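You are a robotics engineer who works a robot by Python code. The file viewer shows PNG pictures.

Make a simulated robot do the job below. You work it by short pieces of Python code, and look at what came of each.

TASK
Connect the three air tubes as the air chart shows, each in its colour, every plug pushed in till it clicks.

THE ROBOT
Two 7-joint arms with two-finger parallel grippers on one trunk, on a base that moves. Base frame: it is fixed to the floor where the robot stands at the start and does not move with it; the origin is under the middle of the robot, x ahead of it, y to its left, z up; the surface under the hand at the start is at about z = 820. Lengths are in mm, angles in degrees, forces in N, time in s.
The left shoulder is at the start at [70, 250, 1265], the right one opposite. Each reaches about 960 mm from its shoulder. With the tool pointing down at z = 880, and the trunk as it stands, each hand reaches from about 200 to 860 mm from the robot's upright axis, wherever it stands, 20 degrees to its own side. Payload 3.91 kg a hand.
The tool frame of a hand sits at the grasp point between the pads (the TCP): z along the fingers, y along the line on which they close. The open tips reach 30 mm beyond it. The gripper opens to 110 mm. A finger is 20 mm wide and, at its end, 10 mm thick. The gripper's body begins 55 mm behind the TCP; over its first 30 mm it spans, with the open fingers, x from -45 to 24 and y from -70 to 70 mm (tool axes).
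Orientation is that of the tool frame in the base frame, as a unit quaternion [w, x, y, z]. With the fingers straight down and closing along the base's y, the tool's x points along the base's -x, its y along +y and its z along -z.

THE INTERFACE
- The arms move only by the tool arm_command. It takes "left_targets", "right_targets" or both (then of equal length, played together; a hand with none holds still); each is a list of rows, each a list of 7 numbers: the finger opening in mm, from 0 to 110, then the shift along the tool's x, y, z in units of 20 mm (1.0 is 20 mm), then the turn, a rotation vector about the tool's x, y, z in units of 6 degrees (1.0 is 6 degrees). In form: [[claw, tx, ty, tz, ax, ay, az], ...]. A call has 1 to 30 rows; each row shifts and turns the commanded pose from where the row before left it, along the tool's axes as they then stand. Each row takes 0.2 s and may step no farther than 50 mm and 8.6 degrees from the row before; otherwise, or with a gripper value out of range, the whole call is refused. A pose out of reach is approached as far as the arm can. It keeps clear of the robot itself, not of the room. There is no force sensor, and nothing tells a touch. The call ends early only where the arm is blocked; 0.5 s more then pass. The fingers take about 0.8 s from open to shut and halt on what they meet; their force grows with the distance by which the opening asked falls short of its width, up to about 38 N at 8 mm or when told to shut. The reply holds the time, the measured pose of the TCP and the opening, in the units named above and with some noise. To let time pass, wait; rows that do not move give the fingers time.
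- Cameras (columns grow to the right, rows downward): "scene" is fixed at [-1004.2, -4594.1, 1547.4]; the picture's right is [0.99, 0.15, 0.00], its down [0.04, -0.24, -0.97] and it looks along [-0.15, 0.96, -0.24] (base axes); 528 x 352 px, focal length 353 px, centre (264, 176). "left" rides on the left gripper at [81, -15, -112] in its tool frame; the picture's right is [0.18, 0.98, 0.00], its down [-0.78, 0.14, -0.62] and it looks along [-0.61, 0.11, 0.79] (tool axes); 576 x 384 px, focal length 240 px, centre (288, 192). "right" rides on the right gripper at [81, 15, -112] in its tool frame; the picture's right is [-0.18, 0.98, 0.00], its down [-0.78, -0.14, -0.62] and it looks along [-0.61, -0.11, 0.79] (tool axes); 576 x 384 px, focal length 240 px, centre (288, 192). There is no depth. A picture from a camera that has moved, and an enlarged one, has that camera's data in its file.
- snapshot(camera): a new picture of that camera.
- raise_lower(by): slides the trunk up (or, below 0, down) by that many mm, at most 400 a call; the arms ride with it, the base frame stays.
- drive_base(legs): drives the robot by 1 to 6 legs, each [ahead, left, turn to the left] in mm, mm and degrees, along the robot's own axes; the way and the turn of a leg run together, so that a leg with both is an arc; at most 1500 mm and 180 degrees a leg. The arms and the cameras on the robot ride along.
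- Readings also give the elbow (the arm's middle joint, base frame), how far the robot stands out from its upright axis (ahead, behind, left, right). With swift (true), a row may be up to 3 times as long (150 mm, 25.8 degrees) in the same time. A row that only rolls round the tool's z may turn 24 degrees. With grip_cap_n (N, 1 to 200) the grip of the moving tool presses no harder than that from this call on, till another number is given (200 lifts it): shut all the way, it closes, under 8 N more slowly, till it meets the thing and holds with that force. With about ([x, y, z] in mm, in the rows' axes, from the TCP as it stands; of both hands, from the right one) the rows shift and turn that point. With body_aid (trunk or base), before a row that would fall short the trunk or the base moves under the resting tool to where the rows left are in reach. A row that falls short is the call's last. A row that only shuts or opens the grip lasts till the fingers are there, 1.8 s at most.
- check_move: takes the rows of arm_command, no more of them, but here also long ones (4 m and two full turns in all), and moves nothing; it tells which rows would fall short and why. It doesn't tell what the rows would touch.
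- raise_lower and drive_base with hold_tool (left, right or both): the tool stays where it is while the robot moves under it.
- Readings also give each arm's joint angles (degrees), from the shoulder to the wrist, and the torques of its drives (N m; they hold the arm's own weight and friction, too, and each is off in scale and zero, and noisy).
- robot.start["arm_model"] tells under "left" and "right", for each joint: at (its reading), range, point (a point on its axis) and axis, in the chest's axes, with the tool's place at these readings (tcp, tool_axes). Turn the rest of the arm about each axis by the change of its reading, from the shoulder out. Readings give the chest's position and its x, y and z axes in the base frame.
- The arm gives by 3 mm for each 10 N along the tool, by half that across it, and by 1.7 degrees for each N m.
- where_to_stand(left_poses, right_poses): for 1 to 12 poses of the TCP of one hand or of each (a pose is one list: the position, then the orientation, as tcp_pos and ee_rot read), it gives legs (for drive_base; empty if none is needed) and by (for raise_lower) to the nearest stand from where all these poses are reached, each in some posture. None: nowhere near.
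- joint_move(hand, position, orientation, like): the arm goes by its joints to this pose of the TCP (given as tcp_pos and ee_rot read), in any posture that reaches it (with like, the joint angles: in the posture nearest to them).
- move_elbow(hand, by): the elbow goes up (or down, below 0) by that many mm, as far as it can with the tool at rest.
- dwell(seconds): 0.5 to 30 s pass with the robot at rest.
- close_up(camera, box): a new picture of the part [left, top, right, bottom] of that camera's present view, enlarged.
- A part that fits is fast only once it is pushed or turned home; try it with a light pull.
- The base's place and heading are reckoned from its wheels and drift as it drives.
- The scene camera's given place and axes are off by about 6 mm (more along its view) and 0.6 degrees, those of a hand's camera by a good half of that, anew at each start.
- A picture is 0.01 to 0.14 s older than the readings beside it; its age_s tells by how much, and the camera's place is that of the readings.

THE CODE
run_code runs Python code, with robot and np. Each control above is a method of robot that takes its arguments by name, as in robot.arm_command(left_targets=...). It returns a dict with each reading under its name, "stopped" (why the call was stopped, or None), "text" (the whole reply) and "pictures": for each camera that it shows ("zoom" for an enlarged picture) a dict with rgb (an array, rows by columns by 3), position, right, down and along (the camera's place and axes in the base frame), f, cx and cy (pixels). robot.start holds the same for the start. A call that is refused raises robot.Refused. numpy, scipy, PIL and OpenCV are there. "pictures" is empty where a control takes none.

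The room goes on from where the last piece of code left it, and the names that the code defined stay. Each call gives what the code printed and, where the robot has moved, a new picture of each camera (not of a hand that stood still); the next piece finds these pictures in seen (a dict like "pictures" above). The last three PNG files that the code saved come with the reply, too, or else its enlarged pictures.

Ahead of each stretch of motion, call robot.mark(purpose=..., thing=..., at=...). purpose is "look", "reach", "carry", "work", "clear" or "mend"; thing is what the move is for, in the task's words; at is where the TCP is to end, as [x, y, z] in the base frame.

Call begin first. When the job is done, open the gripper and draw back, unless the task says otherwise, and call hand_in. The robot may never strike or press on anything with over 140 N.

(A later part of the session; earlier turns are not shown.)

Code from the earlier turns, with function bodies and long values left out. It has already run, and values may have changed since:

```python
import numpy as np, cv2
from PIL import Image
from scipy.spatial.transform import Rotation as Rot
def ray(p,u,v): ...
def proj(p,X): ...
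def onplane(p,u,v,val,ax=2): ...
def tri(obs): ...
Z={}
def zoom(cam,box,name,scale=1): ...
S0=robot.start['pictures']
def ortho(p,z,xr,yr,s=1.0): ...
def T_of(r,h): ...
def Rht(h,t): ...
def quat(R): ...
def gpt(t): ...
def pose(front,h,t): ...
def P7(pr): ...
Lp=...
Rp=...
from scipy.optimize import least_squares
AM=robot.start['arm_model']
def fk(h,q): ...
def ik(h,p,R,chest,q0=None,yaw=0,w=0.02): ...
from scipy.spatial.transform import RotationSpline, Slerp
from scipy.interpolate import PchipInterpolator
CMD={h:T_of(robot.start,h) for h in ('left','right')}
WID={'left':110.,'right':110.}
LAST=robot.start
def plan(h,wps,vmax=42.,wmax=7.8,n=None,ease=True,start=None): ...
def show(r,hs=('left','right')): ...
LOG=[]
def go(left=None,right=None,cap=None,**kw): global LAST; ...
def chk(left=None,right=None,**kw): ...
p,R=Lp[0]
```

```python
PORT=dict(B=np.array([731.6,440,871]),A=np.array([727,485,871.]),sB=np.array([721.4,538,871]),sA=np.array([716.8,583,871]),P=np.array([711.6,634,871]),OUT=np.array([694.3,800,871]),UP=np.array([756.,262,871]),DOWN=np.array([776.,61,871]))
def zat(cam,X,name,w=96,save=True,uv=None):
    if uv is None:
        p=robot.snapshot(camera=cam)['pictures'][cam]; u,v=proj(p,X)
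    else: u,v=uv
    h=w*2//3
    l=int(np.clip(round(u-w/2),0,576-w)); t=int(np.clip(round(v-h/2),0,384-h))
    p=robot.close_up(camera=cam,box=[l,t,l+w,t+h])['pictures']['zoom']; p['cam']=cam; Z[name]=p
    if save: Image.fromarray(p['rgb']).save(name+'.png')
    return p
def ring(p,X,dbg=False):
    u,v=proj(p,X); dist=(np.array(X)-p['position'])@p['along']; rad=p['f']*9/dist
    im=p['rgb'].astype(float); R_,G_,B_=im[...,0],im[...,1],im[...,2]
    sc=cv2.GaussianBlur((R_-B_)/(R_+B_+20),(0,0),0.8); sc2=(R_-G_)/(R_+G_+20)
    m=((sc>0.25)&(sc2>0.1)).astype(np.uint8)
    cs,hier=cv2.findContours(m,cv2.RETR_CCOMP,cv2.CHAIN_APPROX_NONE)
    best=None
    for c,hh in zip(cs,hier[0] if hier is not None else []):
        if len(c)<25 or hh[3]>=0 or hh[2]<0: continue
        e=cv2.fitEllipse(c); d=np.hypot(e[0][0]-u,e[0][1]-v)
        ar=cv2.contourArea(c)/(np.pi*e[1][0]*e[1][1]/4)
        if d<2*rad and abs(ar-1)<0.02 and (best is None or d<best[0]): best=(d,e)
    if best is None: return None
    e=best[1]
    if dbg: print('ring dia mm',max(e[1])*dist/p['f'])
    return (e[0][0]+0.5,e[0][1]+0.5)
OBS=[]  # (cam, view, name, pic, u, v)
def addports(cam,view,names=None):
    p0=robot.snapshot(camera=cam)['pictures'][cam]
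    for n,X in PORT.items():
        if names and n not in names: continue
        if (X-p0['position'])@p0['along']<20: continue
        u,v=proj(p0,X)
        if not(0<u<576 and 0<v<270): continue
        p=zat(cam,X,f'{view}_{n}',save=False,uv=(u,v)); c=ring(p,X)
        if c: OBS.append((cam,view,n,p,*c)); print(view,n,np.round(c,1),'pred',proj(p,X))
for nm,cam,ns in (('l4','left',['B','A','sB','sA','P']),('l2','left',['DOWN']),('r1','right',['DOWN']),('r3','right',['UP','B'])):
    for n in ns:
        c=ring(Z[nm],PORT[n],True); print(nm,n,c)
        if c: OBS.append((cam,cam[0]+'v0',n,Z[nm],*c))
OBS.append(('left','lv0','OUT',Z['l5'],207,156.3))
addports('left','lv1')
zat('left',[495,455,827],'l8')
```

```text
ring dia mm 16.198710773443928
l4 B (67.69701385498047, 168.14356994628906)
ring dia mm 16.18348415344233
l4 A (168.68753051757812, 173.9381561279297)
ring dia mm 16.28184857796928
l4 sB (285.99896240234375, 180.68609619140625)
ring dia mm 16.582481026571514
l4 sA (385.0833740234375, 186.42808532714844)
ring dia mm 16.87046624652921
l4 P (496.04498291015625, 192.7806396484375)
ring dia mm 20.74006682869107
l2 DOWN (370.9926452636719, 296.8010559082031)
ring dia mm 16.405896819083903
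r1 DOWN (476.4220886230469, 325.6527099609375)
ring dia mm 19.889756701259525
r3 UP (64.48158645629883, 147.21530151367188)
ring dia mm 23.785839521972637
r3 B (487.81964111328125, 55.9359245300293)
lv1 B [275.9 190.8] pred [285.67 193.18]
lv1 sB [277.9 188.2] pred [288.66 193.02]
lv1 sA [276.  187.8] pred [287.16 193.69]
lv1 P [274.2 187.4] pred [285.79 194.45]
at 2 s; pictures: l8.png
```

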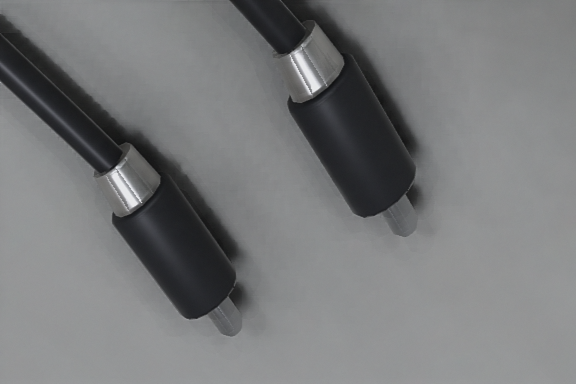

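```python
from scipy.ndimage import map_coordinates, gaussian_filter
DEL={'left':np.zeros(6),'right':np.zeros(6)}
def cor(p,cam=None,d=None):
    cam=cam or p.get('cam'); d=DEL[cam] if d is None else d
    C=np.stack([p['right'],p['down'],p['along']],1); U,_,Vt=np.linalg.svd(C); C=U@Vt
    C2=C@Rot.from_rotvec(np.radians(d[3:])).as_matrix()
    q=dict(p); q['position']=np.array(p['position'])+C@d[:3]; q['right'],q['down'],q['along']=C2.T; return q
def projN(p,X):
    d=np.atleast_2d(X)-p['position']; z=d@p['along']
    return np.stack([p['cx']+p['f']*(d@p['right'])/z,p['cy']+p['f']*(d@p['down'])/z],1)
for k in Z:
    if 'cam' not in Z[k]: Z[k]['cam']={'l':'left','r':'right','s':'scene'}[k[0]]
DIM=dict(r=7.,L=24.,rp=2.8,Lp=10.)
def frame(pl):
    h,e=np.radians(pl[3]),np.radians(pl[4])
    a=np.array([np.cos(h)*np.cos(e),np.sin(h)*np.cos(e),np.sin(e)]); l=np.array([-np.sin(h),np.cos(h),0]); return np.stack([a,l,np.cross(a,l)],1)
def mpts(pl,S,dim):
    # S rows: (fraction of L behind the front, angle)
    F=frame(pl); loc=np.stack([-S[:,0]*dim['L'],dim['r']*np.cos(S[:,1]),dim['r']*np.sin(S[:,1])],1); return pl[:3]+loc@F.T
def sil(p,pl,dim):
    F=frame(pl); c=F.T@(p['position']-pl[:3]); rho=np.hypot(c[1],c[2]); a0=np.arctan2(c[2],c[1]); da=np.arccos(min(1,dim['r']/rho))
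    S=[];T=[]
    for sg in (1,-1):
        for f in np.linspace(0.08,0.92,14): S.append((f,a0+sg*da)); T.append((f+0.01,a0+sg*da))
    for f,vis in ((0,c[0]>0),(1,c[0]<-dim['L'])):
        an=np.linspace(a0-da+0.15,a0+da-0.15,16) if not vis else np.linspace(a0+da+0.1,a0+2*np.pi-da-0.1,16)
        for a in an: S.append((f,a)); T.append((f,a+0.01))
    S=np.array(S);T=np.array(T); u=projN(p,mpts(pl,S,dim)); t=projN(p,mpts(pl,T,dim))-u
    n=np.stack([t[:,1],-t[:,0]],1); n/=np.linalg.norm(n,axis=1)[:,None]
    cen=projN(p,pl[:3]-F[:,0]*dim['L']/2)[0]; n*=np.sign(((u-cen)*n).sum(1))[:,None]
    keep=np.ones(len(S),bool)
    if c[0]<-dim['L']: keep&=~((S[:,0]==1))   # the ferrule hides the far rim
    return S[keep],u[keep],n[keep]
def feat(p,col):
    im=p['rgb'].astype(float)
    if col=='black': g=-np.log(im.mean(2)+15)
    elif col=='blue': g=(im[...,2]-im[...,0])/(im.sum(2)/3+30)
    else: g=((im[...,0]+im[...,1])/2-im[...,2])/(im.sum(2)/3+30)
    return gaussian_filter(g,1.0)
def edges(p,pl,dim,col,win):
    S,u,n=sil(p,pl,dim); g=feat(p,col)
    sc=p['f']/((pl[:3]-p['position'])@p['along']); k=np.arange(-win*sc,win*sc+.01,0.25)
    pts=u[:,None,:]+n[:,None,:]*k[None,:,None]
    v=map_coordinates(g,[pts[...,1]-.5,pts[...,0]-.5],order=1,mode='nearest'); d=-np.gradient(v,axis=1)*4
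    i=d.argmax(1); m=pts[np.arange(len(u)),i]; st=d.max(1)
    ok=(i>0)&(i<len(k)-1)&(st>0.015)&(m[:,0]>2)&(m[:,0]<574)&(m[:,1]>2)&(m[:,1]<382)
    return S[ok],m[ok],n[ok],sc
def draw(p,pl,dim=DIM,im=None,E=None,s=2):
    if im is None: im=cv2.resize(p['rgb'],None,fx=s,fy=s,interpolation=cv2.INTER_CUBIC)
    F=frame(pl); an=np.linspace(0,2*np.pi,48)
    for x,r in ((0,dim['r']),(-dim['L'],dim['r']),(dim['Lp']-dim['rp'],dim['rp']),(-dim['L']-8,5)):
        u=projN(p,pl[:3]+np.stack([np.full(48,x),r*np.cos(an),r*np.sin(an)],1)@F.T)
        for a in u: cv2.circle(im,(int(a[0]*s),int(a[1]*s)),1,(255,0,0),-1)
    a=projN(p,pl[:3]+F[:,0]*dim['Lp'])[0]; cv2.drawMarker(im,(int(a[0]*s),int(a[1]*s)),(255,0,255),cv2.MARKER_CROSS,10)
    if E is not None:
        for a in E[1]: cv2.circle(im,(int(a[0]*s),int(a[1]*s)),2,(0,255,0),-1)
    return im
def fitplug(pics,pl0,col,zfix=None,efix=0.,wins=(3,1.5,0.8),dim=DIM,mask=None,esig=1.0,zsig=0.05):
    pl=np.array(pl0,float)
    for win in wins:
        E=[edges(p,pl,dim,col,win) for p in pics]
        if mask: E=[tuple(x[mask(e)] for x in e[:3])+(e[3],) for e in E]
        def f(x):
            r=[((projN(p,mpts(x,e[0],dim))-e[1])*e[2]).sum(1)/e[3]/0.15 for p,e in zip(pics,E)]
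            pr=[]
            if zfix is not None: pr.append((x[2]-zfix)/zsig)
            if efix is not None: pr.append((x[4]-efix)/esig*3)
            return np.concatenate(r+[pr])
        s=least_squares(f,pl,loss='soft_l1'); pl=s.x
    print('plug',pl,'n',len(s.fun),'med res mm',round(float(np.median(abs(s.fun)))*0.15,3))
    return pl,E
ims=[]
for nm in ('l1','l8'):
    p=cor(Z[nm]); im=None
    for g in ([474.7,466.7,827,87,0],[514.6,463.6,827,88,0]):
        pl,E=fitplug([p],g,'black',zfix=827,wins=(5,3,1.5,0.8)); im=draw(p,pl,im=im,E=E[0])
    Image.fromarray(im).save('o'+nm+'.png')
```

```text
plug [475.08 466.31 827.    86.64  -0.19] n 33 med res mm 0.099
plug [515.21 463.06 827.    85.94  -0.22] n 33 med res mm 0.07
plug [479.69 464.79 827.    86.13  -0.15] n 35 med res mm 0.066
plug [519.95 461.86 826.99  85.24  -0.04] n 46 med res mm 0.387
at 2 s; pictures: ol1.png, ol8.png
```

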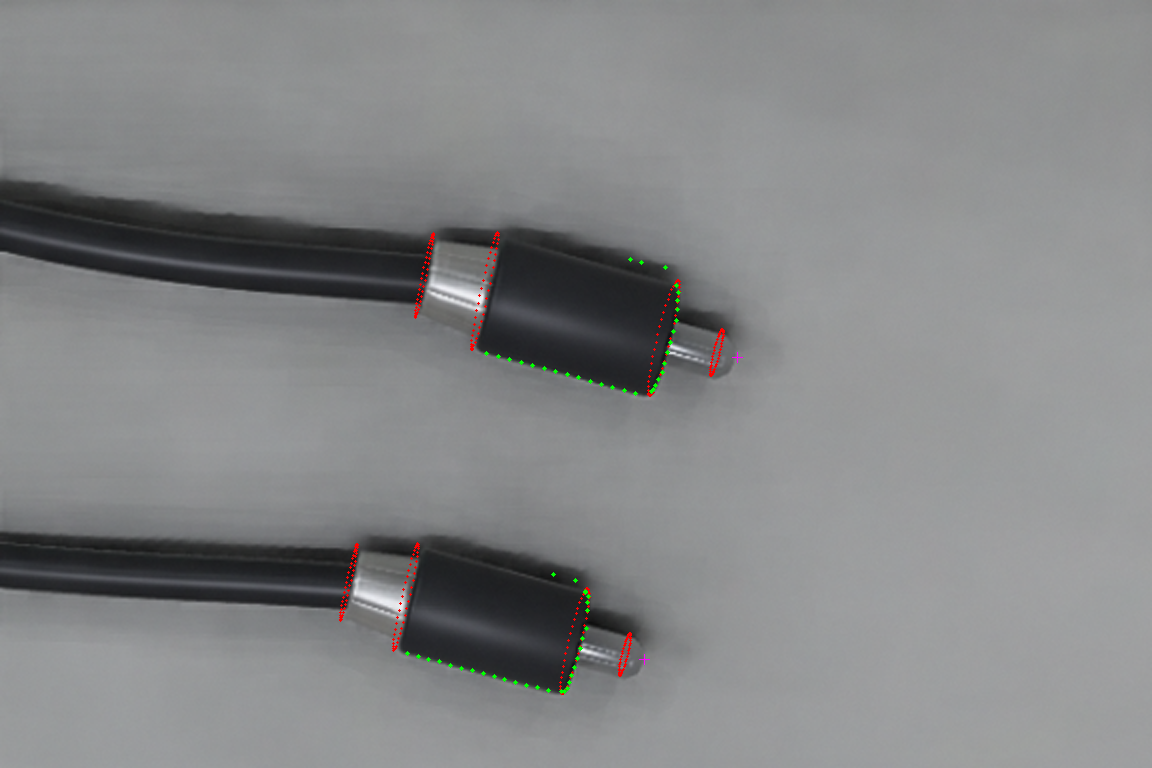

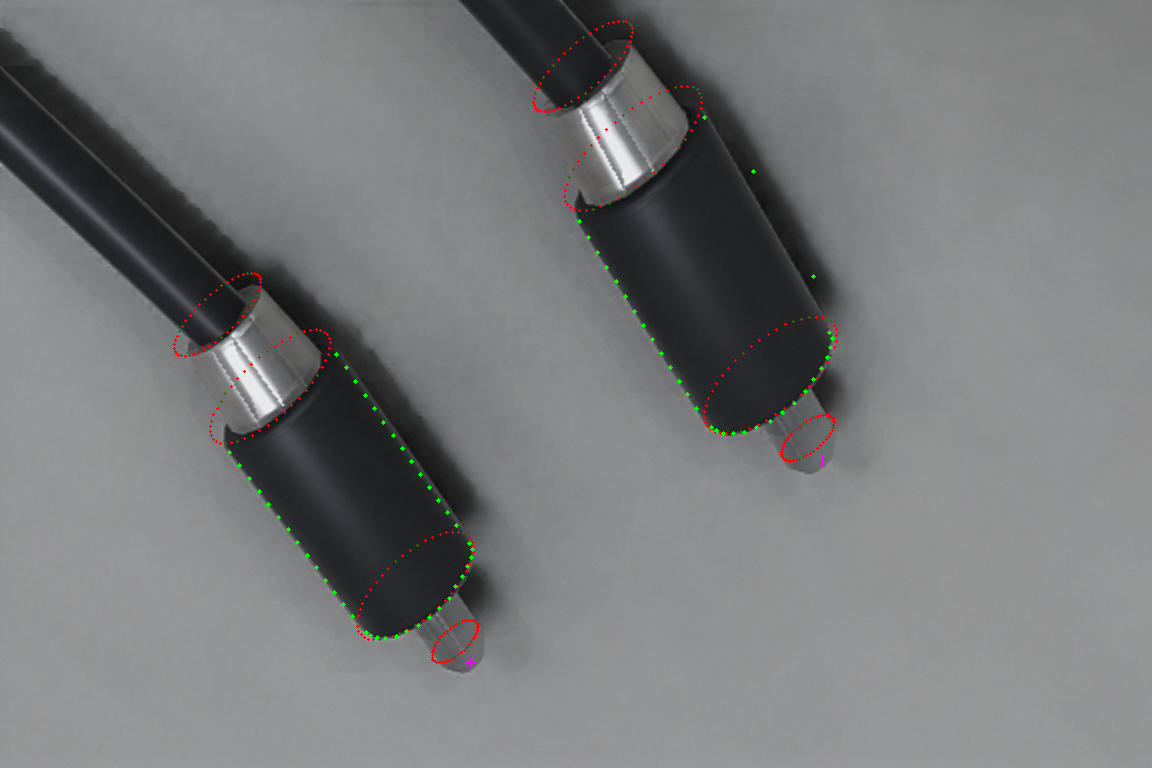

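```python
DIM['L']=23.
def addplug(nm,view,name,g,col,zfix=827,**kw):
    p=cor(Z[nm]); pl,E=fitplug([p],g,col,zfix=zfix,**kw)
    u=proj(p,pl[:3]); OBS.append((Z[nm]['cam'],view,name,Z[nm],*u)); return pl,E
addplug('l1','lv0','k1',[475,466.3,827,87,0],'black');addplug('l1','lv0','k2',[515,463,827,86,0],'black')
addplug('l8','lv1','k1',[479.7,464.8,827,86,0],'black');addplug('l8','lv1','k2',[519.7,461.8,827,85.5,0],'black')
PT=dict(PORT); PT['k1']=np.array([476,466,827.]); PT['k2']=np.array([516,463,827.])
FING=[]
def camtool(cam):
    p,R=T_of(robot.start,cam); s=S0[cam]; sg=-1 if cam=='left' else 1
    C=R.T@np.stack([s['right'],s['down'],s['along']],1); return np.array([81.,15*sg,-112.]),C
VIEWD={}; VSIG={}; GROUP={}
def ba(verbose=True,sp=0.35,sr=0.06):
    views=sorted({o[1] for o in OBS}); names=sorted({o[2] for o in OBS}); groups=sorted(set(GROUP.values()))
    x0=np.r_[DEL['left'],DEL['right'],np.zeros(6*len(views)),np.concatenate([PT[n] for n in names]),np.zeros(3*len(groups))]
    nv=12+6*len(views); ng=nv+3*len(names)
    Cs=[]
    for o in OBS:
        p=o[3];C=np.stack([p['right'],p['down'],p['along']],1); U,_,Vt=np.linalg.svd(C); Cs.append(U@Vt)
    Cs=np.array(Cs); Ps=np.array([o[3]['position'] for o in OBS]); Fs=np.array([o[3]['f'] for o in OBS])
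    UV=np.array([[(o[4]-o[3]['cx'])/o[3]['f'],(o[5]-o[3]['cy'])/o[3]['f']] for o in OBS])
    ic=np.array([0 if o[0]=='left' else 1 for o in OBS]); iv=np.array([views.index(o[1]) for o in OBS]); ip=np.array([names.index(o[2]) for o in OBS])
    ig=np.array([groups.index(GROUP[o[1]])+1 if o[1] in GROUP else 0 for o in OBS])
    ports=[i for i,n in enumerate(names) if n in PORT]
    def f(x):
        D=x[:12].reshape(2,6)[ic]+x[12:nv].reshape(-1,6)[iv]; XX=x[nv:ng].reshape(-1,3); X=XX[ip].copy()
        G=np.vstack([np.zeros(3),x[ng:].reshape(-1,3)])[ig]
        X[:,0]+=G[:,0]-np.radians(G[:,2])*(XX[ip][:,1]-400); X[:,1]+=G[:,1]+np.radians(G[:,2])*(XX[ip][:,0]-700)
        c=np.einsum('nji,nj->ni',Cs,X-Ps)-D[:,:3]; c=Rot.from_rotvec(np.radians(D[:,3:])).inv().apply(c)
        sig=np.hypot(0.8/Fs,0.12/c[:,2])
        r=((c[:,:2]/c[:,2:]-UV)/sig[:,None]).ravel()
        pr=np.r_[(x[:12].reshape(2,6)/[2.5,2.5,2.5,.3,.3,.3]).ravel(),(x[12:nv].reshape(-1,6)/[sp,sp,sp,sr,sr,sr]).ravel(),(XX[ports,2]-XX[ports,2].mean())/0.3,((XX-x0[nv:ng].reshape(-1,3))/50).ravel(),(x[ng:].reshape(-1,3)/[15,15,1.5]).ravel()]
        return np.r_[r,pr]
    s=least_squares(f,x0); x=s.x; cov=np.linalg.inv(s.jac.T@s.jac); sd=np.sqrt(np.diag(cov))
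    DEL['left']=x[:6];DEL['right']=x[6:12]
    for i,v in enumerate(views): VIEWD[v]=x[12+6*i:18+6*i]
    for i,n in enumerate(names): PT[n]=x[nv+3*i:nv+3*i+3]
    global GX; GX={g:x[ng+3*i:ng+3*i+3] for i,g in enumerate(groups)}
    if verbose:
        print('cost',round(2*s.cost,1),'dof',2*len(OBS)-3*len(names),'left',x[:6],sd[:6],'\nright',x[6:12],sd[6:12],GX)
        for i,n in enumerate(names):
            if verbose is True or n in verbose: print(n,PT[n],sd[nv+3*i:nv+3*i+3])
        print('max obs res',np.abs(s.fun[:2*len(OBS)]).max().round(2),OBS[np.abs(s.fun[:2*len(OBS)]).argmax()//2][1:3],'max view',np.abs(x[12:nv].reshape(-1,6)).max(0))
ba()
```

```text
plug [475.15 466.3  827.    86.43  -0.13] n 30 med res mm 0.049
plug [515.3  463.05 827.    85.54  -0.2 ] n 32 med res mm 0.07
plug [479.71 464.75 827.    85.75  -0.23] n 39 med res mm 0.109
plug [519.81 461.87 826.99  85.94  -0.05] n 46 med res mm 0.36
cost 6.7 dof 6 left [ 3.91  2.09 -0.66 -0.36  0.08 -0.06] [1.55 1.9  1.65 0.18 0.21 0.19] 
right [-0.48  0.08  0.26 -0.01 -0.09  0.  ] [2.23 2.13 2.16 0.24 0.2  0.18] {}
A [736.91 491.81 867.66] [2.16 2.12 3.17]
B [741.75 445.85 867.68] [2.17 1.81 3.15]
DOWN [782.37  61.71 867.66] [2.5  2.03 3.17]
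OUT [702.99 813.26 867.66] [2.62 4.69 3.17]
P [720.83 643.71 867.62] [2.27 3.14 3.16]
UP [761.08 263.11 867.66] [2.26 1.74 3.17]
k1 [479.55 471.91 824.14] [1.11 1.79 3.93]
k2 [519.99 468.57 825.3 ] [1.18 1.77 3.84]
sA [726.32 591.82 867.64] [2.22 2.72 3.16]
sB [731.11 545.9  867.67] [2.19 2.39 3.16]
max obs res 0.31 ('lv0', 'k2') max view [0.04 0.04 0.11 0.01 0.02 0.02]
at 2 s; pictures: none, as the robot has not moved
```

```python
p,R=pose((479,470,826),86,40)
r=go(left=[(p+[0,-5,55],R,42)])
addports('left','lv2')
zat('left',PT['k1']-[0,10,0],'l9',w=120); zat('left',PT['k2']-[0,10,0],'l10',w=120)
```

```text
left t 4.2 p [475.5 435.8 905. ] err [-1.48 -0.33  0.59] [-0.03 -0.02  0.02] w 41.9 q [34.8, 57.8, -56.0, 114.5, 29.5, -114.2, 129.2] tq [13.99, 11.12, 7.93, 5.51, -0.75, 0.01, -0.06]
lv2 sB [195.2 172.1] pred [236.34 193.98]
lv2 sA [252.1 174.8] pred [287.03 195.  ]
lv2 P [255.2 170.6] pred [285.62 189.6 ]
lv2 OUT [268.5 174.8] pred [290.4  191.15]
at 4 s; pictures: scene, left, l9.png, l10.png
```

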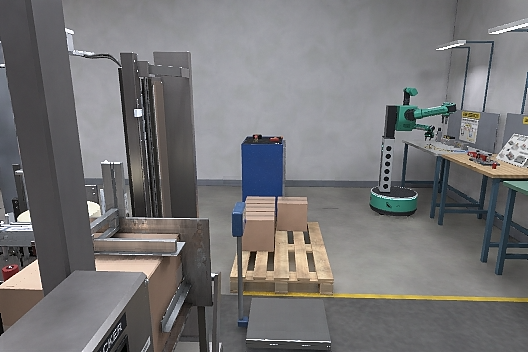

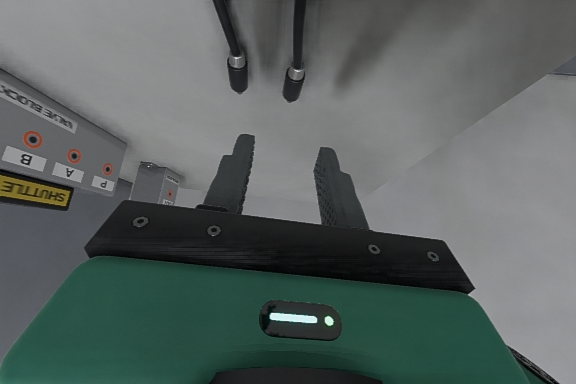

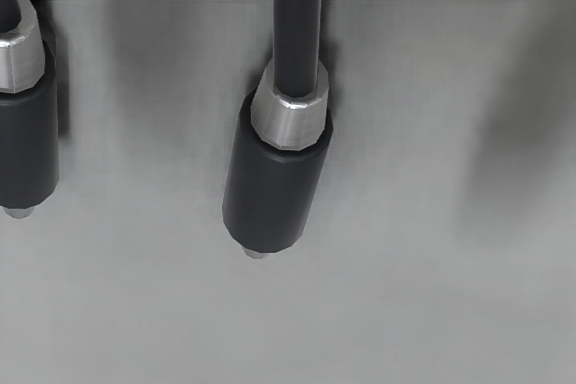

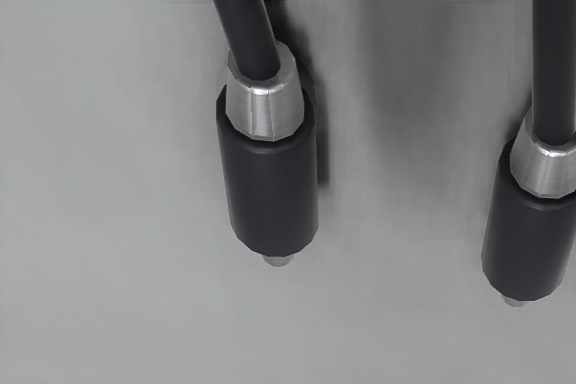

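```python
pl1,E1=addplug('l9','lv2','k1',[*PT['k1'],86,0],'black',zfix=824.5,wins=(5,3,1.5,0.8))
pl2,E2=addplug('l10','lv2','k2',[*PT['k2'],86,0],'black',zfix=824.5,wins=(5,3,1.5,0.8))
Image.fromarray(draw(cor(Z['l9']),pl1,E=E1[0])).save('a.png')
ba()
for nm,k in (('l9','k1'),('l10','k2')):
    fitplug([cor(Z[nm])],[*PT[k],86,0],'black',zfix=None,wins=(1.5,0.8,0.8))
p,R=T_of(LAST,'left')
zat('left',None,'f1',w=150,uv=(285,150))
q=cor(Z['f1']); im=cv2.resize(q['rgb'],None,fx=2,fy=2)
for sx in (10,-10):
    for sy in (21,-21):
        u=proj(q,p+R@np.array([sx,sy,30.])); cv2.drawMarker(im,(int(u[0]*2),int(u[1]*2)),(255,0,0),cv2.MARKER_CROSS,10)
Image.fromarray(im).save('b.png')
```

```text
plug [478.27 472.88 824.51  86.47  -0.01] n 46 med res mm 0.039
plug [519.55 470.81 824.49  86.56   0.18] n 46 med res mm 0.073
cost 12.0 dof 18 left [ 2.06  2.22 -0.95 -0.43 -0.01  0.13] [1.14 1.65 1.17 0.11 0.16 0.14] 
right [-0.69 -0.    0.37  0.02 -0.12  0.11] [2.14 2.1  2.08 0.23 0.19 0.16] {}
A [736.71 488.95 869.76] [1.34 1.2  2.08]
B [741.03 443.21 869.75] [1.31 1.11 2.08]
DOWN [780.23  60.6  869.77] [1.68 1.82 2.08]
OUT [704.22 809.61 869.79] [1.59 2.19 2.08]
P [721.24 640.41 869.77] [1.39 1.55 2.06]
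UP [759.71 261.09 869.76] [1.48 1.44 2.08]
k1 [480.13 469.85 827.07] [0.85 0.83 2.07]
k2 [520.4  466.51 827.82] [0.84 0.85 2.08]
sA [726.47 588.65 869.76] [1.36 1.38 2.06]
sB [731.15 542.86 869.74] [1.35 1.25 2.06]
max obs res 0.67 ('lv1', 'sB') max view [0.13 0.1  0.44 0.02 0.04 0.03]
plug [480.07 472.12 825.58  86.34   0.03] n 45 med res mm 0.026
plug [521.99 473.51 823.21  86.41   0.1 ] n 45 med res mm 0.093
at 4 s; pictures: a.png, f1.png, b.png
```

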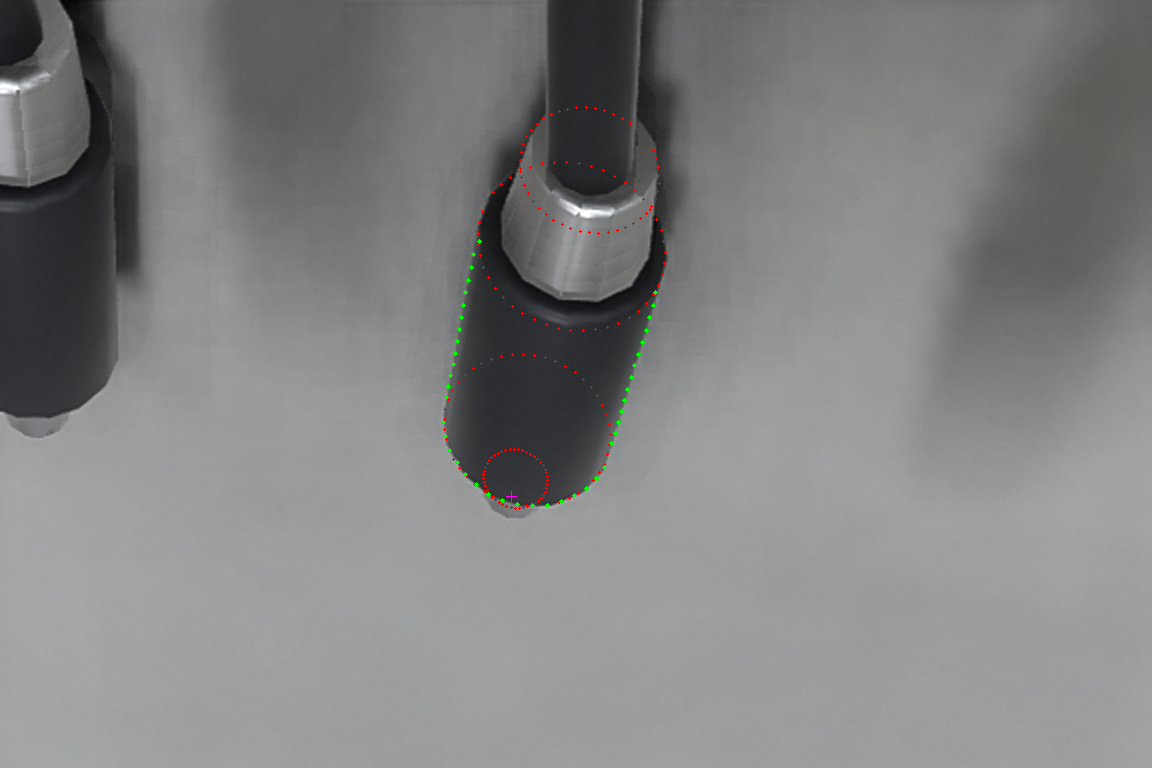

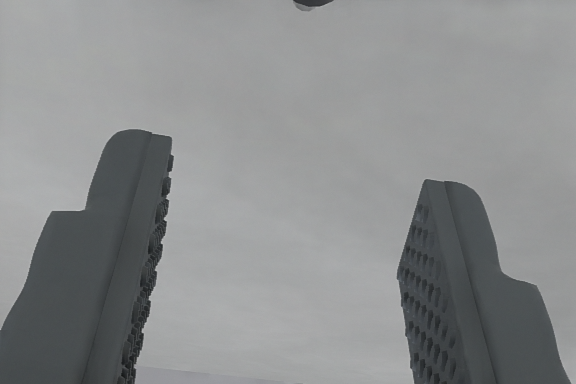

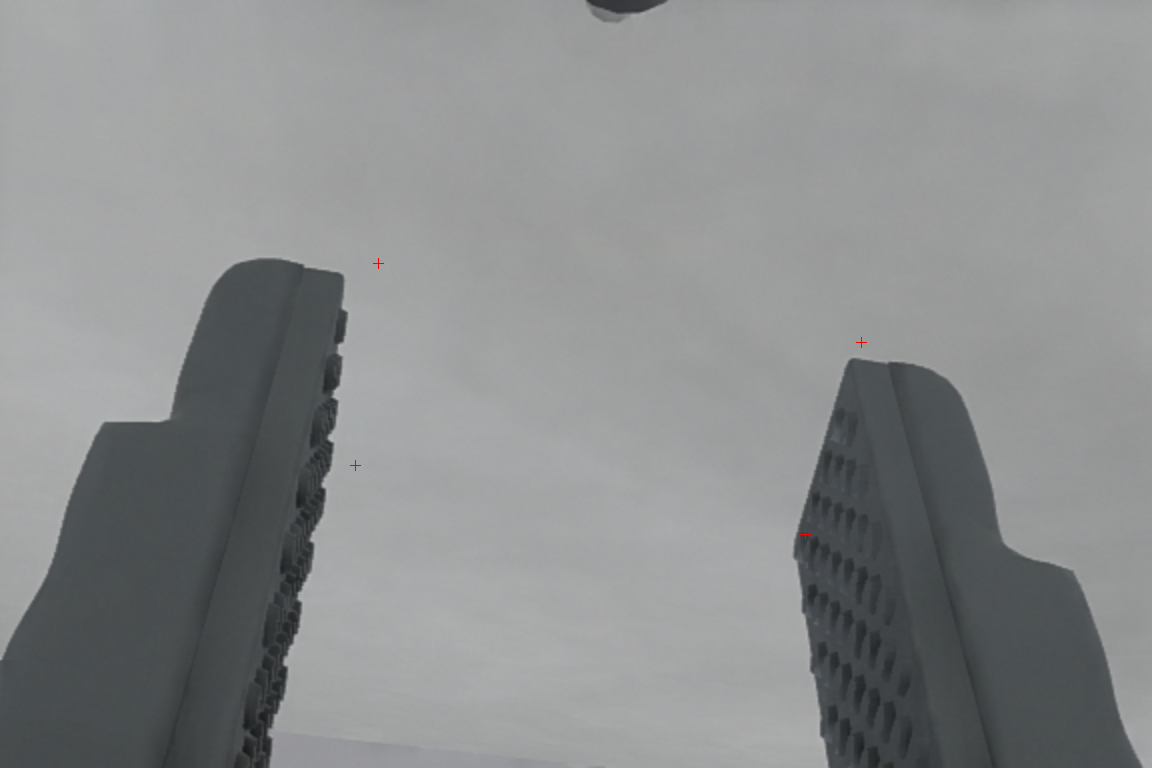

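```python
def mount(cam):
    ps=[];Cs=[]
    for r in [robot.start]+LOG:
        if cam in r['pictures']:
            p,R=T_of(r,cam); s=r['pictures'][cam]; ps.append(R.T@(s['position']-p)); Cs.append(R.T@np.stack([s['right'],s['down'],s['along']],1))
    U,_,Vt=np.linalg.svd(np.mean(Cs,0)); return np.mean(ps,0),U@Vt,ps
print(mount('left'),mount('right'))
FING=[('left',Z['l6'],387,75,10,-1,110),('left',Z['l6'],394,244,-10,-1,110),('left',Z['l7'],222,61,10,1,110),('left',Z['l7'],155,208,-10,1,110),
      ('left',Z['f1'],172,136.5,10,-1,42),('left',Z['f1'],425,179,10,1,42),('left',Z['f1'],397,274,-10,1,42)]
zoom('right',[150,150,240,210],'r4'); zoom('right',[340,120,430,180],'r5')
```

```text
(array([  80.63,  -14.63, -112.61]), array([[ 0.18, -0.77, -0.61],
       [ 0.98,  0.14,  0.11],
       [ 0.  , -0.62,  0.79]]), [array([  80.63,  -14.63, -112.61])]) (array([  81.3 ,   11.77, -114.02]), array([[-0.18, -0.78, -0.61],
       [ 0.98, -0.14, -0.11],
       [-0.  , -0.62,  0.79]]), [array([  81.3 ,   11.77, -114.02])])
r4 (384, 576, 3) 1537.1 883.2 268.8
r5 (384, 576, 3) 1537.1 -332.8 460.8
at 4 s; pictures: r4.png, r5.png
```

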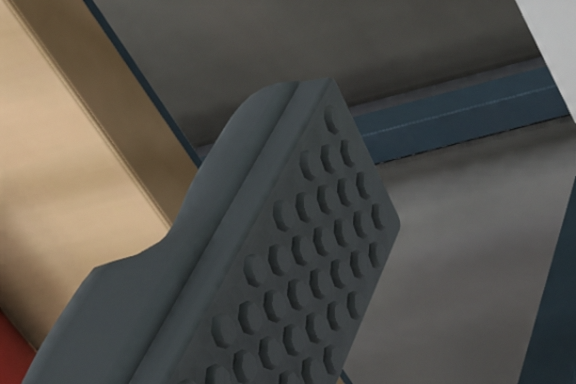

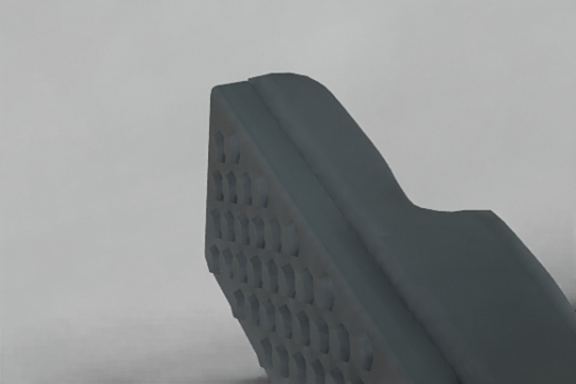

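```python
for r,nm,c in ((robot.start,'l1',None),(LOG[0],'l8',(np.array([468,425,1010.]),Rht(42,20))),(LOG[1],'l9',CMD['left'])):
    p,R=T_of(r,'left'); s=Z[nm]; C=np.stack([s['right'],s['down'],s['along']],1)
    print('vs reading',R.T@(s['position']-p),np.degrees(Rot.from_matrix(R.T@C@mount('left')[1].T).as_rotvec()))
    if c: print('vs cmd',c[1].T@(s['position']-c[0]),np.degrees(Rot.from_matrix(c[1].T@C@mount('left')[1].T).as_rotvec()))
    a,b,_=fk('left',r['left_joint angles']); ca=np.array(r['chest axes']); print('chest',r['chest position'],r['chest axes'],r['robot x, y, heading'],r['trunk travel left (down, up)'],'right',r['right_tcp_pos'])
print(robot.snapshot(camera='right')['pictures']['right']['position'],S0['right']['position'])
print(LOG[1]['text'])
```

```text
vs reading [  80.63  -14.63 -112.61] [ 0.  0. -0.]
chest [4.9, 1.8, 1264.5] [[1.0, 0.0, -0.0034], [0.0, 1.0, -0.0013], [0.0034, 0.0013, 1.0]] [0.9, -0.4, -0.0] [-700.0, 240.0] right [498.6, -45.5, 1179.5]
vs reading [  79.64  -15.73 -109.92] [ 0.04  0.08 -0.05]
vs cmd [  78.34  -13.72 -111.63] [0.31 0.18 0.13]
chest [4.8, 1.8, 1264.5] [[1.0, 0.0, -0.0034], [0.0, 1.0, -0.0012], [0.0034, 0.0012, 1.0]] [0.9, -0.4, -0.0] [-700.0, 240.0] right [499.1, -45.4, 1179.6]
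vs reading [  80.28  -16.93 -112.58] [0.01 0.08 0.01]
vs cmd [  80.17  -15.52 -113.34] [ 0.01  0.11 -0.03]
chest [3.8, 0.3, 1263.3] [[1.0, 0.0001, -0.0037], [-0.0001, 1.0, -0.001], [0.0037, 0.001, 1.0]] [0.9, -0.4, -0.0] [-700.0, 240.0] right [499.1, -45.4, 1179.7]
[ 419.3  -32.6 1292.7] [ 417.3  -33.5 1293.5]
time: 4.2
left_tcp_pos: [475.5, 435.8, 905.0]
left_ee_rot: [0.25, -0.641, 0.687, 0.233]
left_width: 41.9
left_joint angles: [34.8, 57.8, -56.0, 114.5, 29.5, -114.2, 129.2]
left_joint torques: [13.99, 11.12, 7.93, 5.51, -0.75, 0.01, -0.06]
left_elbow: [209.9, 578.3, 1083.4]
right_tcp_pos: [499.1, -45.4, 1179.7]
right_ee_rot: [0.0, 0.0, 1.0, -0.001]
right_width: 110.0
right_joint angles: [103.7, 26.6, -89.1, 108.5, -76.3, 92.8, -97.6]
right_joint torques: [23.25, 0.94, 10.39, -3.81, 0.07, -0.4, 0.33]
right_elbow: [424.0, -409.7, 1349.0]
left joints allow a turn about the tool's z of: [320.0, -40.0]
trunk travel left (down, up): [-700.0, 240.0]
robot x, y, heading: [0.9, -0.4, -0.0]
stands out: [544.0, 290.0, 665.0, 474.0]
chest position: [3.8, 0.3, 1263.3]
chest axes: [[1.0, 0.0001, -0.0037], [-0.0001, 1.0, -0.001], [0.0037, 0.001, 1.0]]
at 4 s; pictures: none, as the robot has not moved
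```

```python
CM={c:mount(c)[1] for c in ('left','right')}
MP={'left':np.array([81,-15,-112.]),'right':np.array([81,15,-112.])}
def Cof(p):
    U,_,Vt=np.linalg.svd(np.stack([p['right'],p['down'],p['along']],1)); return U@Vt
def patch(p,cam,r):
    if 'pos0' not in p: p['pos0']=np.array(p['position'])
    p['cam']=cam; p['tcp']=np.array(r[cam+'_tcp_pos'],float); p['Rt']=Cof(p)@CM[cam].T; p['position']=p['tcp']+p['Rt']@MP[cam]
for k,p in Z.items():
    if p['cam']=='scene': continue
    if k in ('l1','l2','l3','l4','l5','l6','l7','r1','r2','r3'): r=robot.start
    elif k=='l8' or k.startswith('lv1'): r=LOG[0]
    else: r=LOG[1]
    patch(p,p['cam'],r)
FING+=[('right',Z['r4'],331,76,10,-1,110),('right',Z['r4'],401,224,-10,-1,110),('right',Z['r5'],211,86,10,1,110),('right',Z['r5'],205,257,-10,1,110)]
def zat(cam,X,name,w=96,save=True,uv=None):
    if uv is None: u,v=proj(snap(cam),X)
    else: u,v=uv
    h=w*2//3
    l=int(np.clip(round(u-w/2),0,576-w)); t=int(np.clip(round(v-h/2),0,384-h))
    p=robot.close_up(camera=cam,box=[l,t,l+w,t+h])['pictures']['zoom']; patch(p,cam,LAST); Z[name]=p
    if save: Image.fromarray(p['rgb']).save(name+'.png')
    return p
def snap(cam):
    p=robot.snapshot(camera=cam)['pictures'][cam]; patch(p,cam,LAST); return cor(p)
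def addports(cam,view,names=None):
    p0=snap(cam)
    for n in PORT:
        X=PT[n]
        if names and n not in names: continue
        if (X-p0['position'])@p0['along']<20: continue
        u,v=proj(p0,X)
        if not(0<u<576 and 0<v<270): continue
        p=zat(cam,X,f'{view}_{n}',save=False,uv=(u,v)); c=ring(cor(p),X)
        if c: OBS.append((cam,view,n,p,*c)); print(view,n,'off px',np.array(c)-proj(cor(p),X))
FE=np.array([1.,0,0])
def ba(verbose=True,sp=0.35,sr=0.06):
    global GX,FE
    views=sorted({o[1] for o in OBS}); names=sorted({o[2] for o in OBS}); groups=sorted(set(GROUP.values()))
    x0=np.r_[DEL['left'],DEL['right'],np.zeros(6*len(views)),np.concatenate([PT[n] for n in names]),np.zeros(3*len(groups)),FE]
    nv=12+6*len(views); ng=nv+3*len(names)
    Cs=np.array([Cof(o[3]) for o in OBS]); Ps=np.array([o[3]['position'] for o in OBS]); Fs=np.array([o[3]['f'] for o in OBS])
    UV=np.array([[(o[4]-o[3]['cx'])/o[3]['f'],(o[5]-o[3]['cy'])/o[3]['f']] for o in OBS])
    ic=np.array([0 if o[0]=='left' else 1 for o in OBS]); iv=np.array([views.index(o[1]) for o in OBS]); ip=np.array([names.index(o[2]) for o in OBS])
    ig=np.array([groups.index(GROUP[o[1]])+1 if o[1] in GROUP else 0 for o in OBS])
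    ports=[i for i,n in enumerate(names) if n in PORT]
    def f(x):
        D=x[:12].reshape(2,6)[ic]+x[12:nv].reshape(-1,6)[iv]; XX=x[nv:ng].reshape(-1,3); X=XX[ip].copy()
        G=np.vstack([np.zeros(3),x[ng:-3].reshape(-1,3)])[ig]
        X[:,0]+=G[:,0]-np.radians(G[:,2])*(XX[ip][:,1]-400); X[:,1]+=G[:,1]+np.radians(G[:,2])*(XX[ip][:,0]-700)
        c=np.einsum('nji,nj->ni',Cs,X-Ps)-D[:,:3]; c=Rot.from_rotvec(np.radians(D[:,3:])).inv().apply(c)
        sig=np.hypot(0.8/Fs,0.12/c[:,2])
        r=((c[:,:2]/c[:,2:]-UV)/sig[:,None]).ravel()
        fe=x[-3:]; rf=[]
        for cam,p,u,v,sx,sy,w in FING:
            d=x[:6] if cam=='left' else x[6:12]
            c=CM[cam].T@(np.array([sx*(1+fe[1]/10),sy*(w/2+fe[0]),30+fe[2]])-MP[cam])-d[:3]; c=Rot.from_rotvec(np.radians(d[3:])).inv().apply(c)
            rf+=list((c[:2]/c[2]-[(u-p['cx'])/p['f'],(v-p['cy'])/p['f']])*c[2]/0.3)
        pr=np.r_[rf,(fe-[1,0,-0.3])/[1,.7,.4],(x[:12].reshape(2,6)/[2.5,2.5,2.5,.3,.3,.3]).ravel(),(x[12:nv].reshape(-1,6)/[sp,sp,sp,sr,sr,sr]).ravel(),(XX[ports,2]-XX[ports,2].mean())/0.3,((XX-x0[nv:ng].reshape(-1,3))/50).ravel(),(x[ng:-3].reshape(-1,3)/[15,15,1.5]).ravel()]
        return np.r_[r,pr]
    s=least_squares(f,x0); x=s.x; cov=np.linalg.inv(s.jac.T@s.jac); sd=np.sqrt(np.diag(cov))
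    DEL['left']=x[:6];DEL['right']=x[6:12];FE=x[-3:]
    for i,v in enumerate(views): VIEWD[v]=x[12+6*i:18+6*i]
    for i,n in enumerate(names): PT[n]=x[nv+3*i:nv+3*i+3]
    GX={g:x[ng+3*i:ng+3*i+3] for i,g in enumerate(groups)}
    if verbose:
        print('cost',round(2*s.cost,1),'dof',2*len(OBS)+2*len(FING)-3*len(names),'left',x[:6],sd[:6],'\nright',x[6:12],sd[6:12],GX,'FE',FE)
        for i,n in enumerate(names):
            if verbose is True or n in verbose: print(n,PT[n],sd[nv+3*i:nv+3*i+3])
        print('max obs res',np.abs(s.fun[:2*len(OBS)]).max().round(2),OBS[np.abs(s.fun[:2*len(OBS)]).argmax()//2][1:3],'max view',np.abs(x[12:nv].reshape(-1,6)).max(0))
ba()
for p in Z.values():
    if 'pos0' in p: p['position'],p['pos0']=p['pos0'],p['position']
ba(['k1','k2','OUT'])
for p in Z.values():
    if 'pos0' in p: p['position'],p['pos0']=p['pos0'],p['position']
ba(False)
```

```text
Traceback (most recent call last):
  File "code20", line 10, in <module>
    if p['cam']=='scene': continue
       ~^^^^^^^
KeyError: 'cam'
at 4 s; pictures: none, as the robot has not moved
```

```python
for k,p in Z.items():
    if 'cam' not in p: p['cam']={'l':'left','r':'right','s':'scene'}[k[0]]
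    if p['cam']=='scene': continue
    if k in ('l1','l2','l3','l4','l5','l6','l7','r1','r2','r3'): r=robot.start
    elif k=='l8' or k.startswith('lv1'): r=LOG[0]
    else: r=LOG[1]
    patch(p,p['cam'],r)
FING+=[('right',Z['r4'],331,76,10,-1,110),('right',Z['r4'],401,224,-10,-1,110),('right',Z['r5'],211,86,10,1,110),('right',Z['r5'],205,257,-10,1,110)]
def zat(cam,X,name,w=96,save=True,uv=None):
    if uv is None: u,v=proj(snap(cam),X)
    else: u,v=uv
    h=w*2//3
    l=int(np.clip(round(u-w/2),0,576-w)); t=int(np.clip(round(v-h/2),0,384-h))
    p=robot.close_up(camera=cam,box=[l,t,l+w,t+h])['pictures']['zoom']; patch(p,cam,LAST); Z[name]=p
    if save: Image.fromarray(p['rgb']).save(name+'.png')
    return p
def snap(cam):
    p=robot.snapshot(camera=cam)['pictures'][cam]; patch(p,cam,LAST); return cor(p)
def addports(cam,view,names=None):
    p0=snap(cam)
    for n in PORT:
        X=PT[n]
        if names and n not in names: continue
        if (X-p0['position'])@p0['along']<20: continue
        u,v=proj(p0,X)
        if not(0<u<576 and 0<v<270): continue
        p=zat(cam,X,f'{view}_{n}',save=False,uv=(u,v)); c=ring(cor(p),X)
        if c: OBS.append((cam,view,n,p,*c)); print(view,n,'off px',np.array(c)-proj(cor(p),X))
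FE=np.array([1.,0,0])
def ba(verbose=True,sp=0.35,sr=0.06):
    global GX,FE
    views=sorted({o[1] for o in OBS}); names=sorted({o[2] for o in OBS}); groups=sorted(set(GROUP.values()))
    x0=np.r_[DEL['left'],DEL['right'],np.zeros(6*len(views)),np.concatenate([PT[n] for n in names]),np.zeros(3*len(groups)),FE]
    nv=12+6*len(views); ng=nv+3*len(names)
    Cs=np.array([Cof(o[3]) for o in OBS]); Ps=np.array([o[3]['position'] for o in OBS]); Fs=np.array([o[3]['f'] for o in OBS])
    UV=np.array([[(o[4]-o[3]['cx'])/o[3]['f'],(o[5]-o[3]['cy'])/o[3]['f']] for o in OBS])
    ic=np.array([0 if o[0]=='left' else 1 for o in OBS]); iv=np.array([views.index(o[1]) for o in OBS]); ip=np.array([names.index(o[2]) for o in OBS])
    ig=np.array([groups.index(GROUP[o[1]])+1 if o[1] in GROUP else 0 for o in OBS])
    ports=[i for i,n in enumerate(names) if n in PORT]
    def f(x):
        D=x[:12].reshape(2,6)[ic]+x[12:nv].reshape(-1,6)[iv]; XX=x[nv:ng].reshape(-1,3); X=XX[ip].copy()
        G=np.vstack([np.zeros(3),x[ng:-3].reshape(-1,3)])[ig]
        X[:,0]+=G[:,0]-np.radians(G[:,2])*(XX[ip][:,1]-400); X[:,1]+=G[:,1]+np.radians(G[:,2])*(XX[ip][:,0]-700)
        c=np.einsum('nji,nj->ni',Cs,X-Ps)-D[:,:3]; c=Rot.from_rotvec(np.radians(D[:,3:])).inv().apply(c)
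        sig=np.hypot(0.8/Fs,0.12/c[:,2])
        r=((c[:,:2]/c[:,2:]-UV)/sig[:,None]).ravel()
        fe=x[-3:]; rf=[]
        for cam,p,u,v,sx,sy,w in FING:
            d=x[:6] if cam=='left' else x[6:12]
            c=CM[cam].T@(np.array([sx*(1+fe[1]/10),sy*(w/2+fe[0]),30+fe[2]])-MP[cam])-d[:3]; c=Rot.from_rotvec(np.radians(d[3:])).inv().apply(c)
            rf+=list((c[:2]/c[2]-[(u-p['cx'])/p['f'],(v-p['cy'])/p['f']])*c[2]/0.3)
        pr=np.r_[rf,(fe-[1,0,-0.3])/[1,.7,.4],(x[:12].reshape(2,6)/[2.5,2.5,2.5,.3,.3,.3]).ravel(),(x[12:nv].reshape(-1,6)/[sp,sp,sp,sr,sr,sr]).ravel(),(XX[ports,2]-XX[ports,2].mean())/0.3,((XX-x0[nv:ng].reshape(-1,3))/50).ravel(),(x[ng:-3].reshape(-1,3)/[15,15,1.5]).ravel()]
        return np.r_[r,pr]
    s=least_squares(f,x0); x=s.x; cov=np.linalg.inv(s.jac.T@s.jac); sd=np.sqrt(np.diag(cov))
    DEL['left']=x[:6];DEL['right']=x[6:12];FE=x[-3:]
    for i,v in enumerate(views): VIEWD[v]=x[12+6*i:18+6*i]
    for i,n in enumerate(names): PT[n]=x[nv+3*i:nv+3*i+3]
    GX={g:x[ng+3*i:ng+3*i+3] for i,g in enumerate(groups)}
    if verbose:
        print('cost',round(2*s.cost,1),'dof',2*len(OBS)+2*len(FING)-3*len(names),'left',x[:6],sd[:6],'\nright',x[6:12],sd[6:12],GX,'FE',FE)
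        for i,n in enumerate(names):
            if verbose is True or n in verbose: print(n,PT[n],sd[nv+3*i:nv+3*i+3])
        print('max obs res',np.abs(s.fun[:2*len(OBS)]).max().round(2),OBS[np.abs(s.fun[:2*len(OBS)]).argmax()//2][1:3],'max view',np.abs(x[12:nv].reshape(-1,6)).max(0))
ba()
for p in Z.values():
    if 'pos0' in p: p['position'],p['pos0']=p['pos0'],p['position']
ba(['k1','k2','OUT'])
for p in Z.values():
    if 'pos0' in p: p['position'],p['pos0']=p['pos0'],p['position']
ba(False)
```

```text
cost 14.1 dof 40 left [ 1.32  2.03 -0.05 -0.34  0.22  0.01] [0.35 0.36 0.66 0.09 0.11 0.09] 
right [ 0.55 -1.7   2.29 -0.02 -0.06  0.13] [0.38 0.55 0.71 0.16 0.11 0.09] {} FE [ 0.85 -0.3  -0.36]
A [733.73 489.64 869.64] [1.05 0.9  0.88]
B [738.67 443.95 869.65] [1.   0.76 0.86]
DOWN [777.72  64.53 869.7 ] [1.2  0.91 0.88]
OUT [700.61 809.25 869.54] [1.08 1.89 0.89]
P [717.99 640.53 869.61] [1.01 1.28 0.83]
UP [757.24 263.38 869.64] [1.18 0.84 0.88]
k1 [478.55 469.8  826.61] [0.36 0.57 0.73]
k2 [518.71 466.55 827.52] [0.4  0.59 0.76]
sA [723.36 588.93 869.65] [1.   1.11 0.81]
sB [728.13 543.3  869.68] [1.01 0.96 0.8 ]
max obs res 0.62 ('lv1', 'k2') max view [0.18 0.14 0.08 0.04 0.03 0.04]
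cost 19.4 dof 40 left [ 1.76  1.79 -0.29 -0.45  0.07  0.07] [0.35 0.36 0.66 0.09 0.11 0.09] 
right [ 0.5  -1.83  2.14 -0.09 -0.04  0.15] [0.38 0.55 0.71 0.16 0.11 0.09] {} FE [ 0.88 -0.29 -0.45]
OUT [703.58 809.75 869.68] [1.09 1.88 0.89]
k1 [480.28 469.96 826.87] [0.36 0.56 0.73]
k2 [520.47 466.68 827.65] [0.4  0.59 0.76]
max obs res 0.68 ('lv1', 'k2') max view [0.2  0.11 0.46 0.03 0.03 0.02]
at 4 s; pictures: none, as the robot has not moved
```

```python
pl,E=fitplug([cor(Z['l9'])],[*PT['k1'],86,0],'black',zfix=826.7,wins=(1.5,0.8))
p,R=pose(pl[:3],pl[3],40)
r=go(left=[(p+[0.8,0,-0.3],R,32)],vmax=20)
zat('left',pl[:3]-[0,10,0],'l11',w=150)
pl,E=fitplug([cor(Z['l11'])],pl,'black',zfix=826.7,wins=(3,1.5,0.8))
Image.fromarray(draw(cor(Z['l11']),pl,E=E[0])).save('a.png')
pt,Rt=T_of(LAST,'left'); print('in tool',Rt.T@(pl[:3]-pt),gpt(40),'low corner z',(pt+Rt@[10,0,30])[2])
```

```text
plug [478.29 468.94 826.67  86.64   0.2 ] n 46 med res mm 0.111
left t 5.2 p [477.4 440.4 849.7] err [ 0.01  0.36 -0.08] [ 0.05 -0.11 -0.13] w 32.2 q [31.2, 55.6, -57.6, 108.9, 25.4, -108.7, 130.4] tq [13.76, 11.49, 7.88, 5.93, -0.65, -0.03, 0.02]
plug [479.67 467.97 826.48  85.69   4.71] n 46 med res mm 0.146
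in tool [-6.23 -0.54 35.57] [-7.13  0.   36.54] low corner z 820.3015314327778
at 5 s; pictures: scene, left, l11.png, a.png
```

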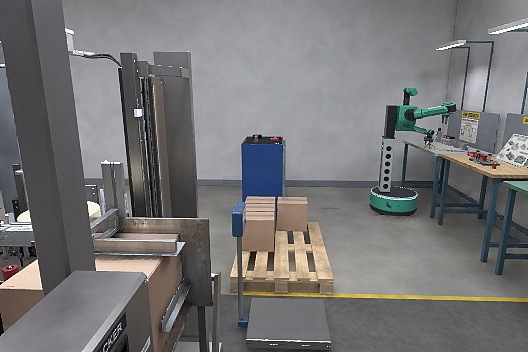

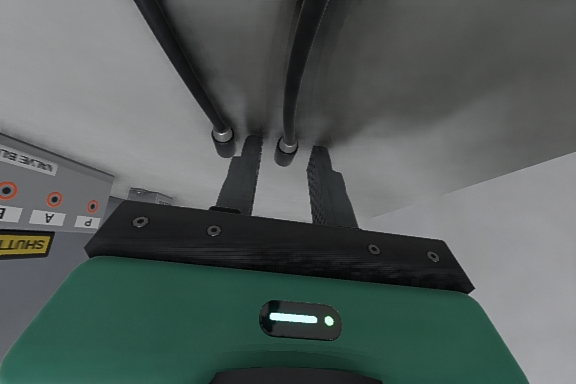

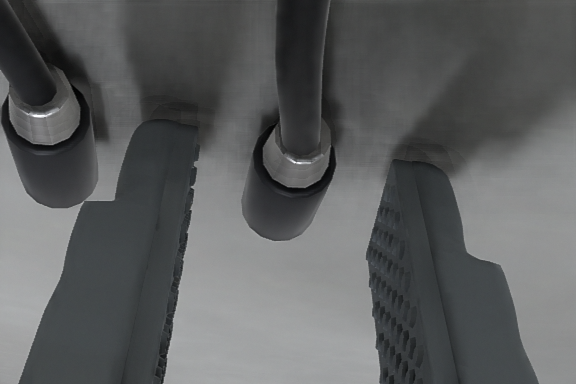

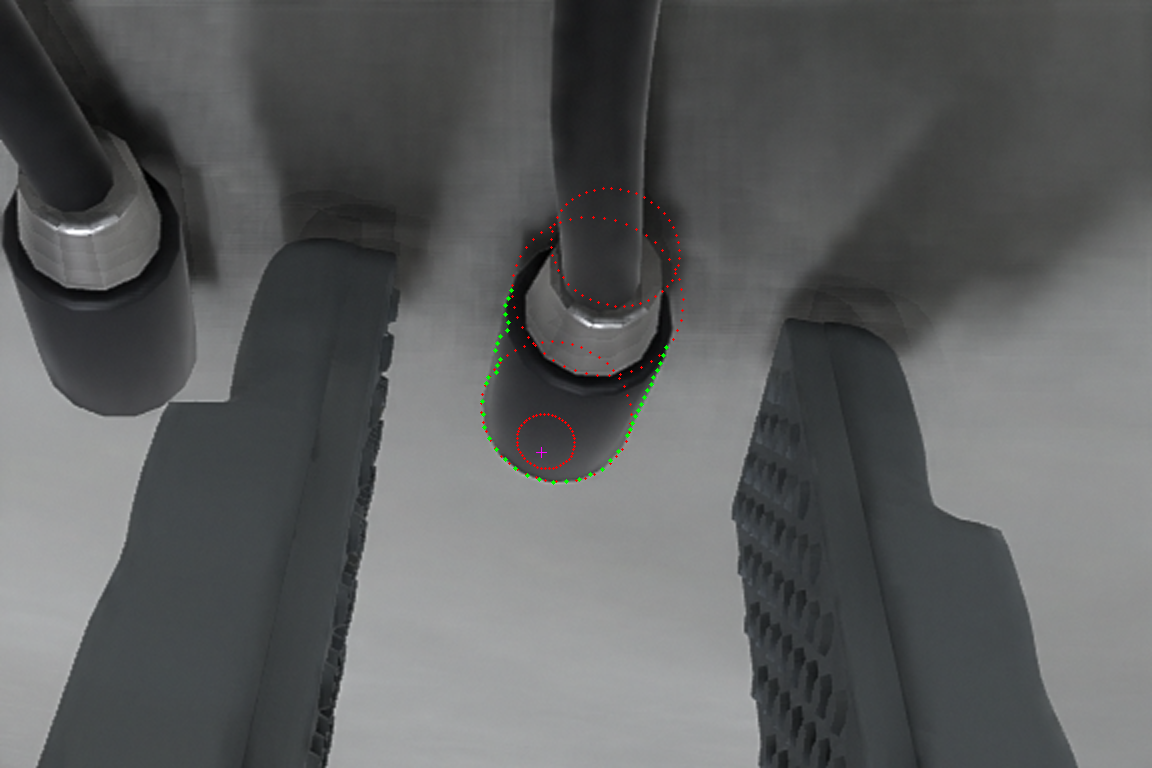

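```python
def grip(h,w,cap=None,n=1):
    global LAST
    a={h+'_targets':[[w,0,0,0,0,0,0]]*n}
    if cap: a['grip_cap_n']=cap
    r=robot.arm_command(**a); LAST=r; LOG.append(r); WID[h]=w; show(r,[h]); return r
pl,E=fitplug([cor(Z['l11'])],[478.3,469,826.7,86.5,0],'black',zfix=826.7,wins=(1.5,0.8),esig=0.1)
Image.fromarray(draw(cor(Z['l11']),pl,E=E[0])).save('a.png')
addports('left','lv3')
grip('left',0)
zat('left',None,'h1',w=96,uv=(286,150))
```

```text
plug [479.62 466.82 826.66  85.69   0.  ] n 39 med res mm 0.109
lv3 sA off px [-1.13 -7.81]
lv3 P off px [-1.25 -7.12]
left t 5.7 p [476.9 440.5 851. ] err [-0.49  0.46  1.22] [ 0.05 -0.11 -0.13] w 12.2 q [31.1, 55.7, -57.6, 108.9, 25.5, -108.5, 130.3] tq [14.09, 11.45, 8.16, 5.7, -0.63, -0.07, -0.05]
at 6 s; pictures: scene, left, a.png, h1.png
```

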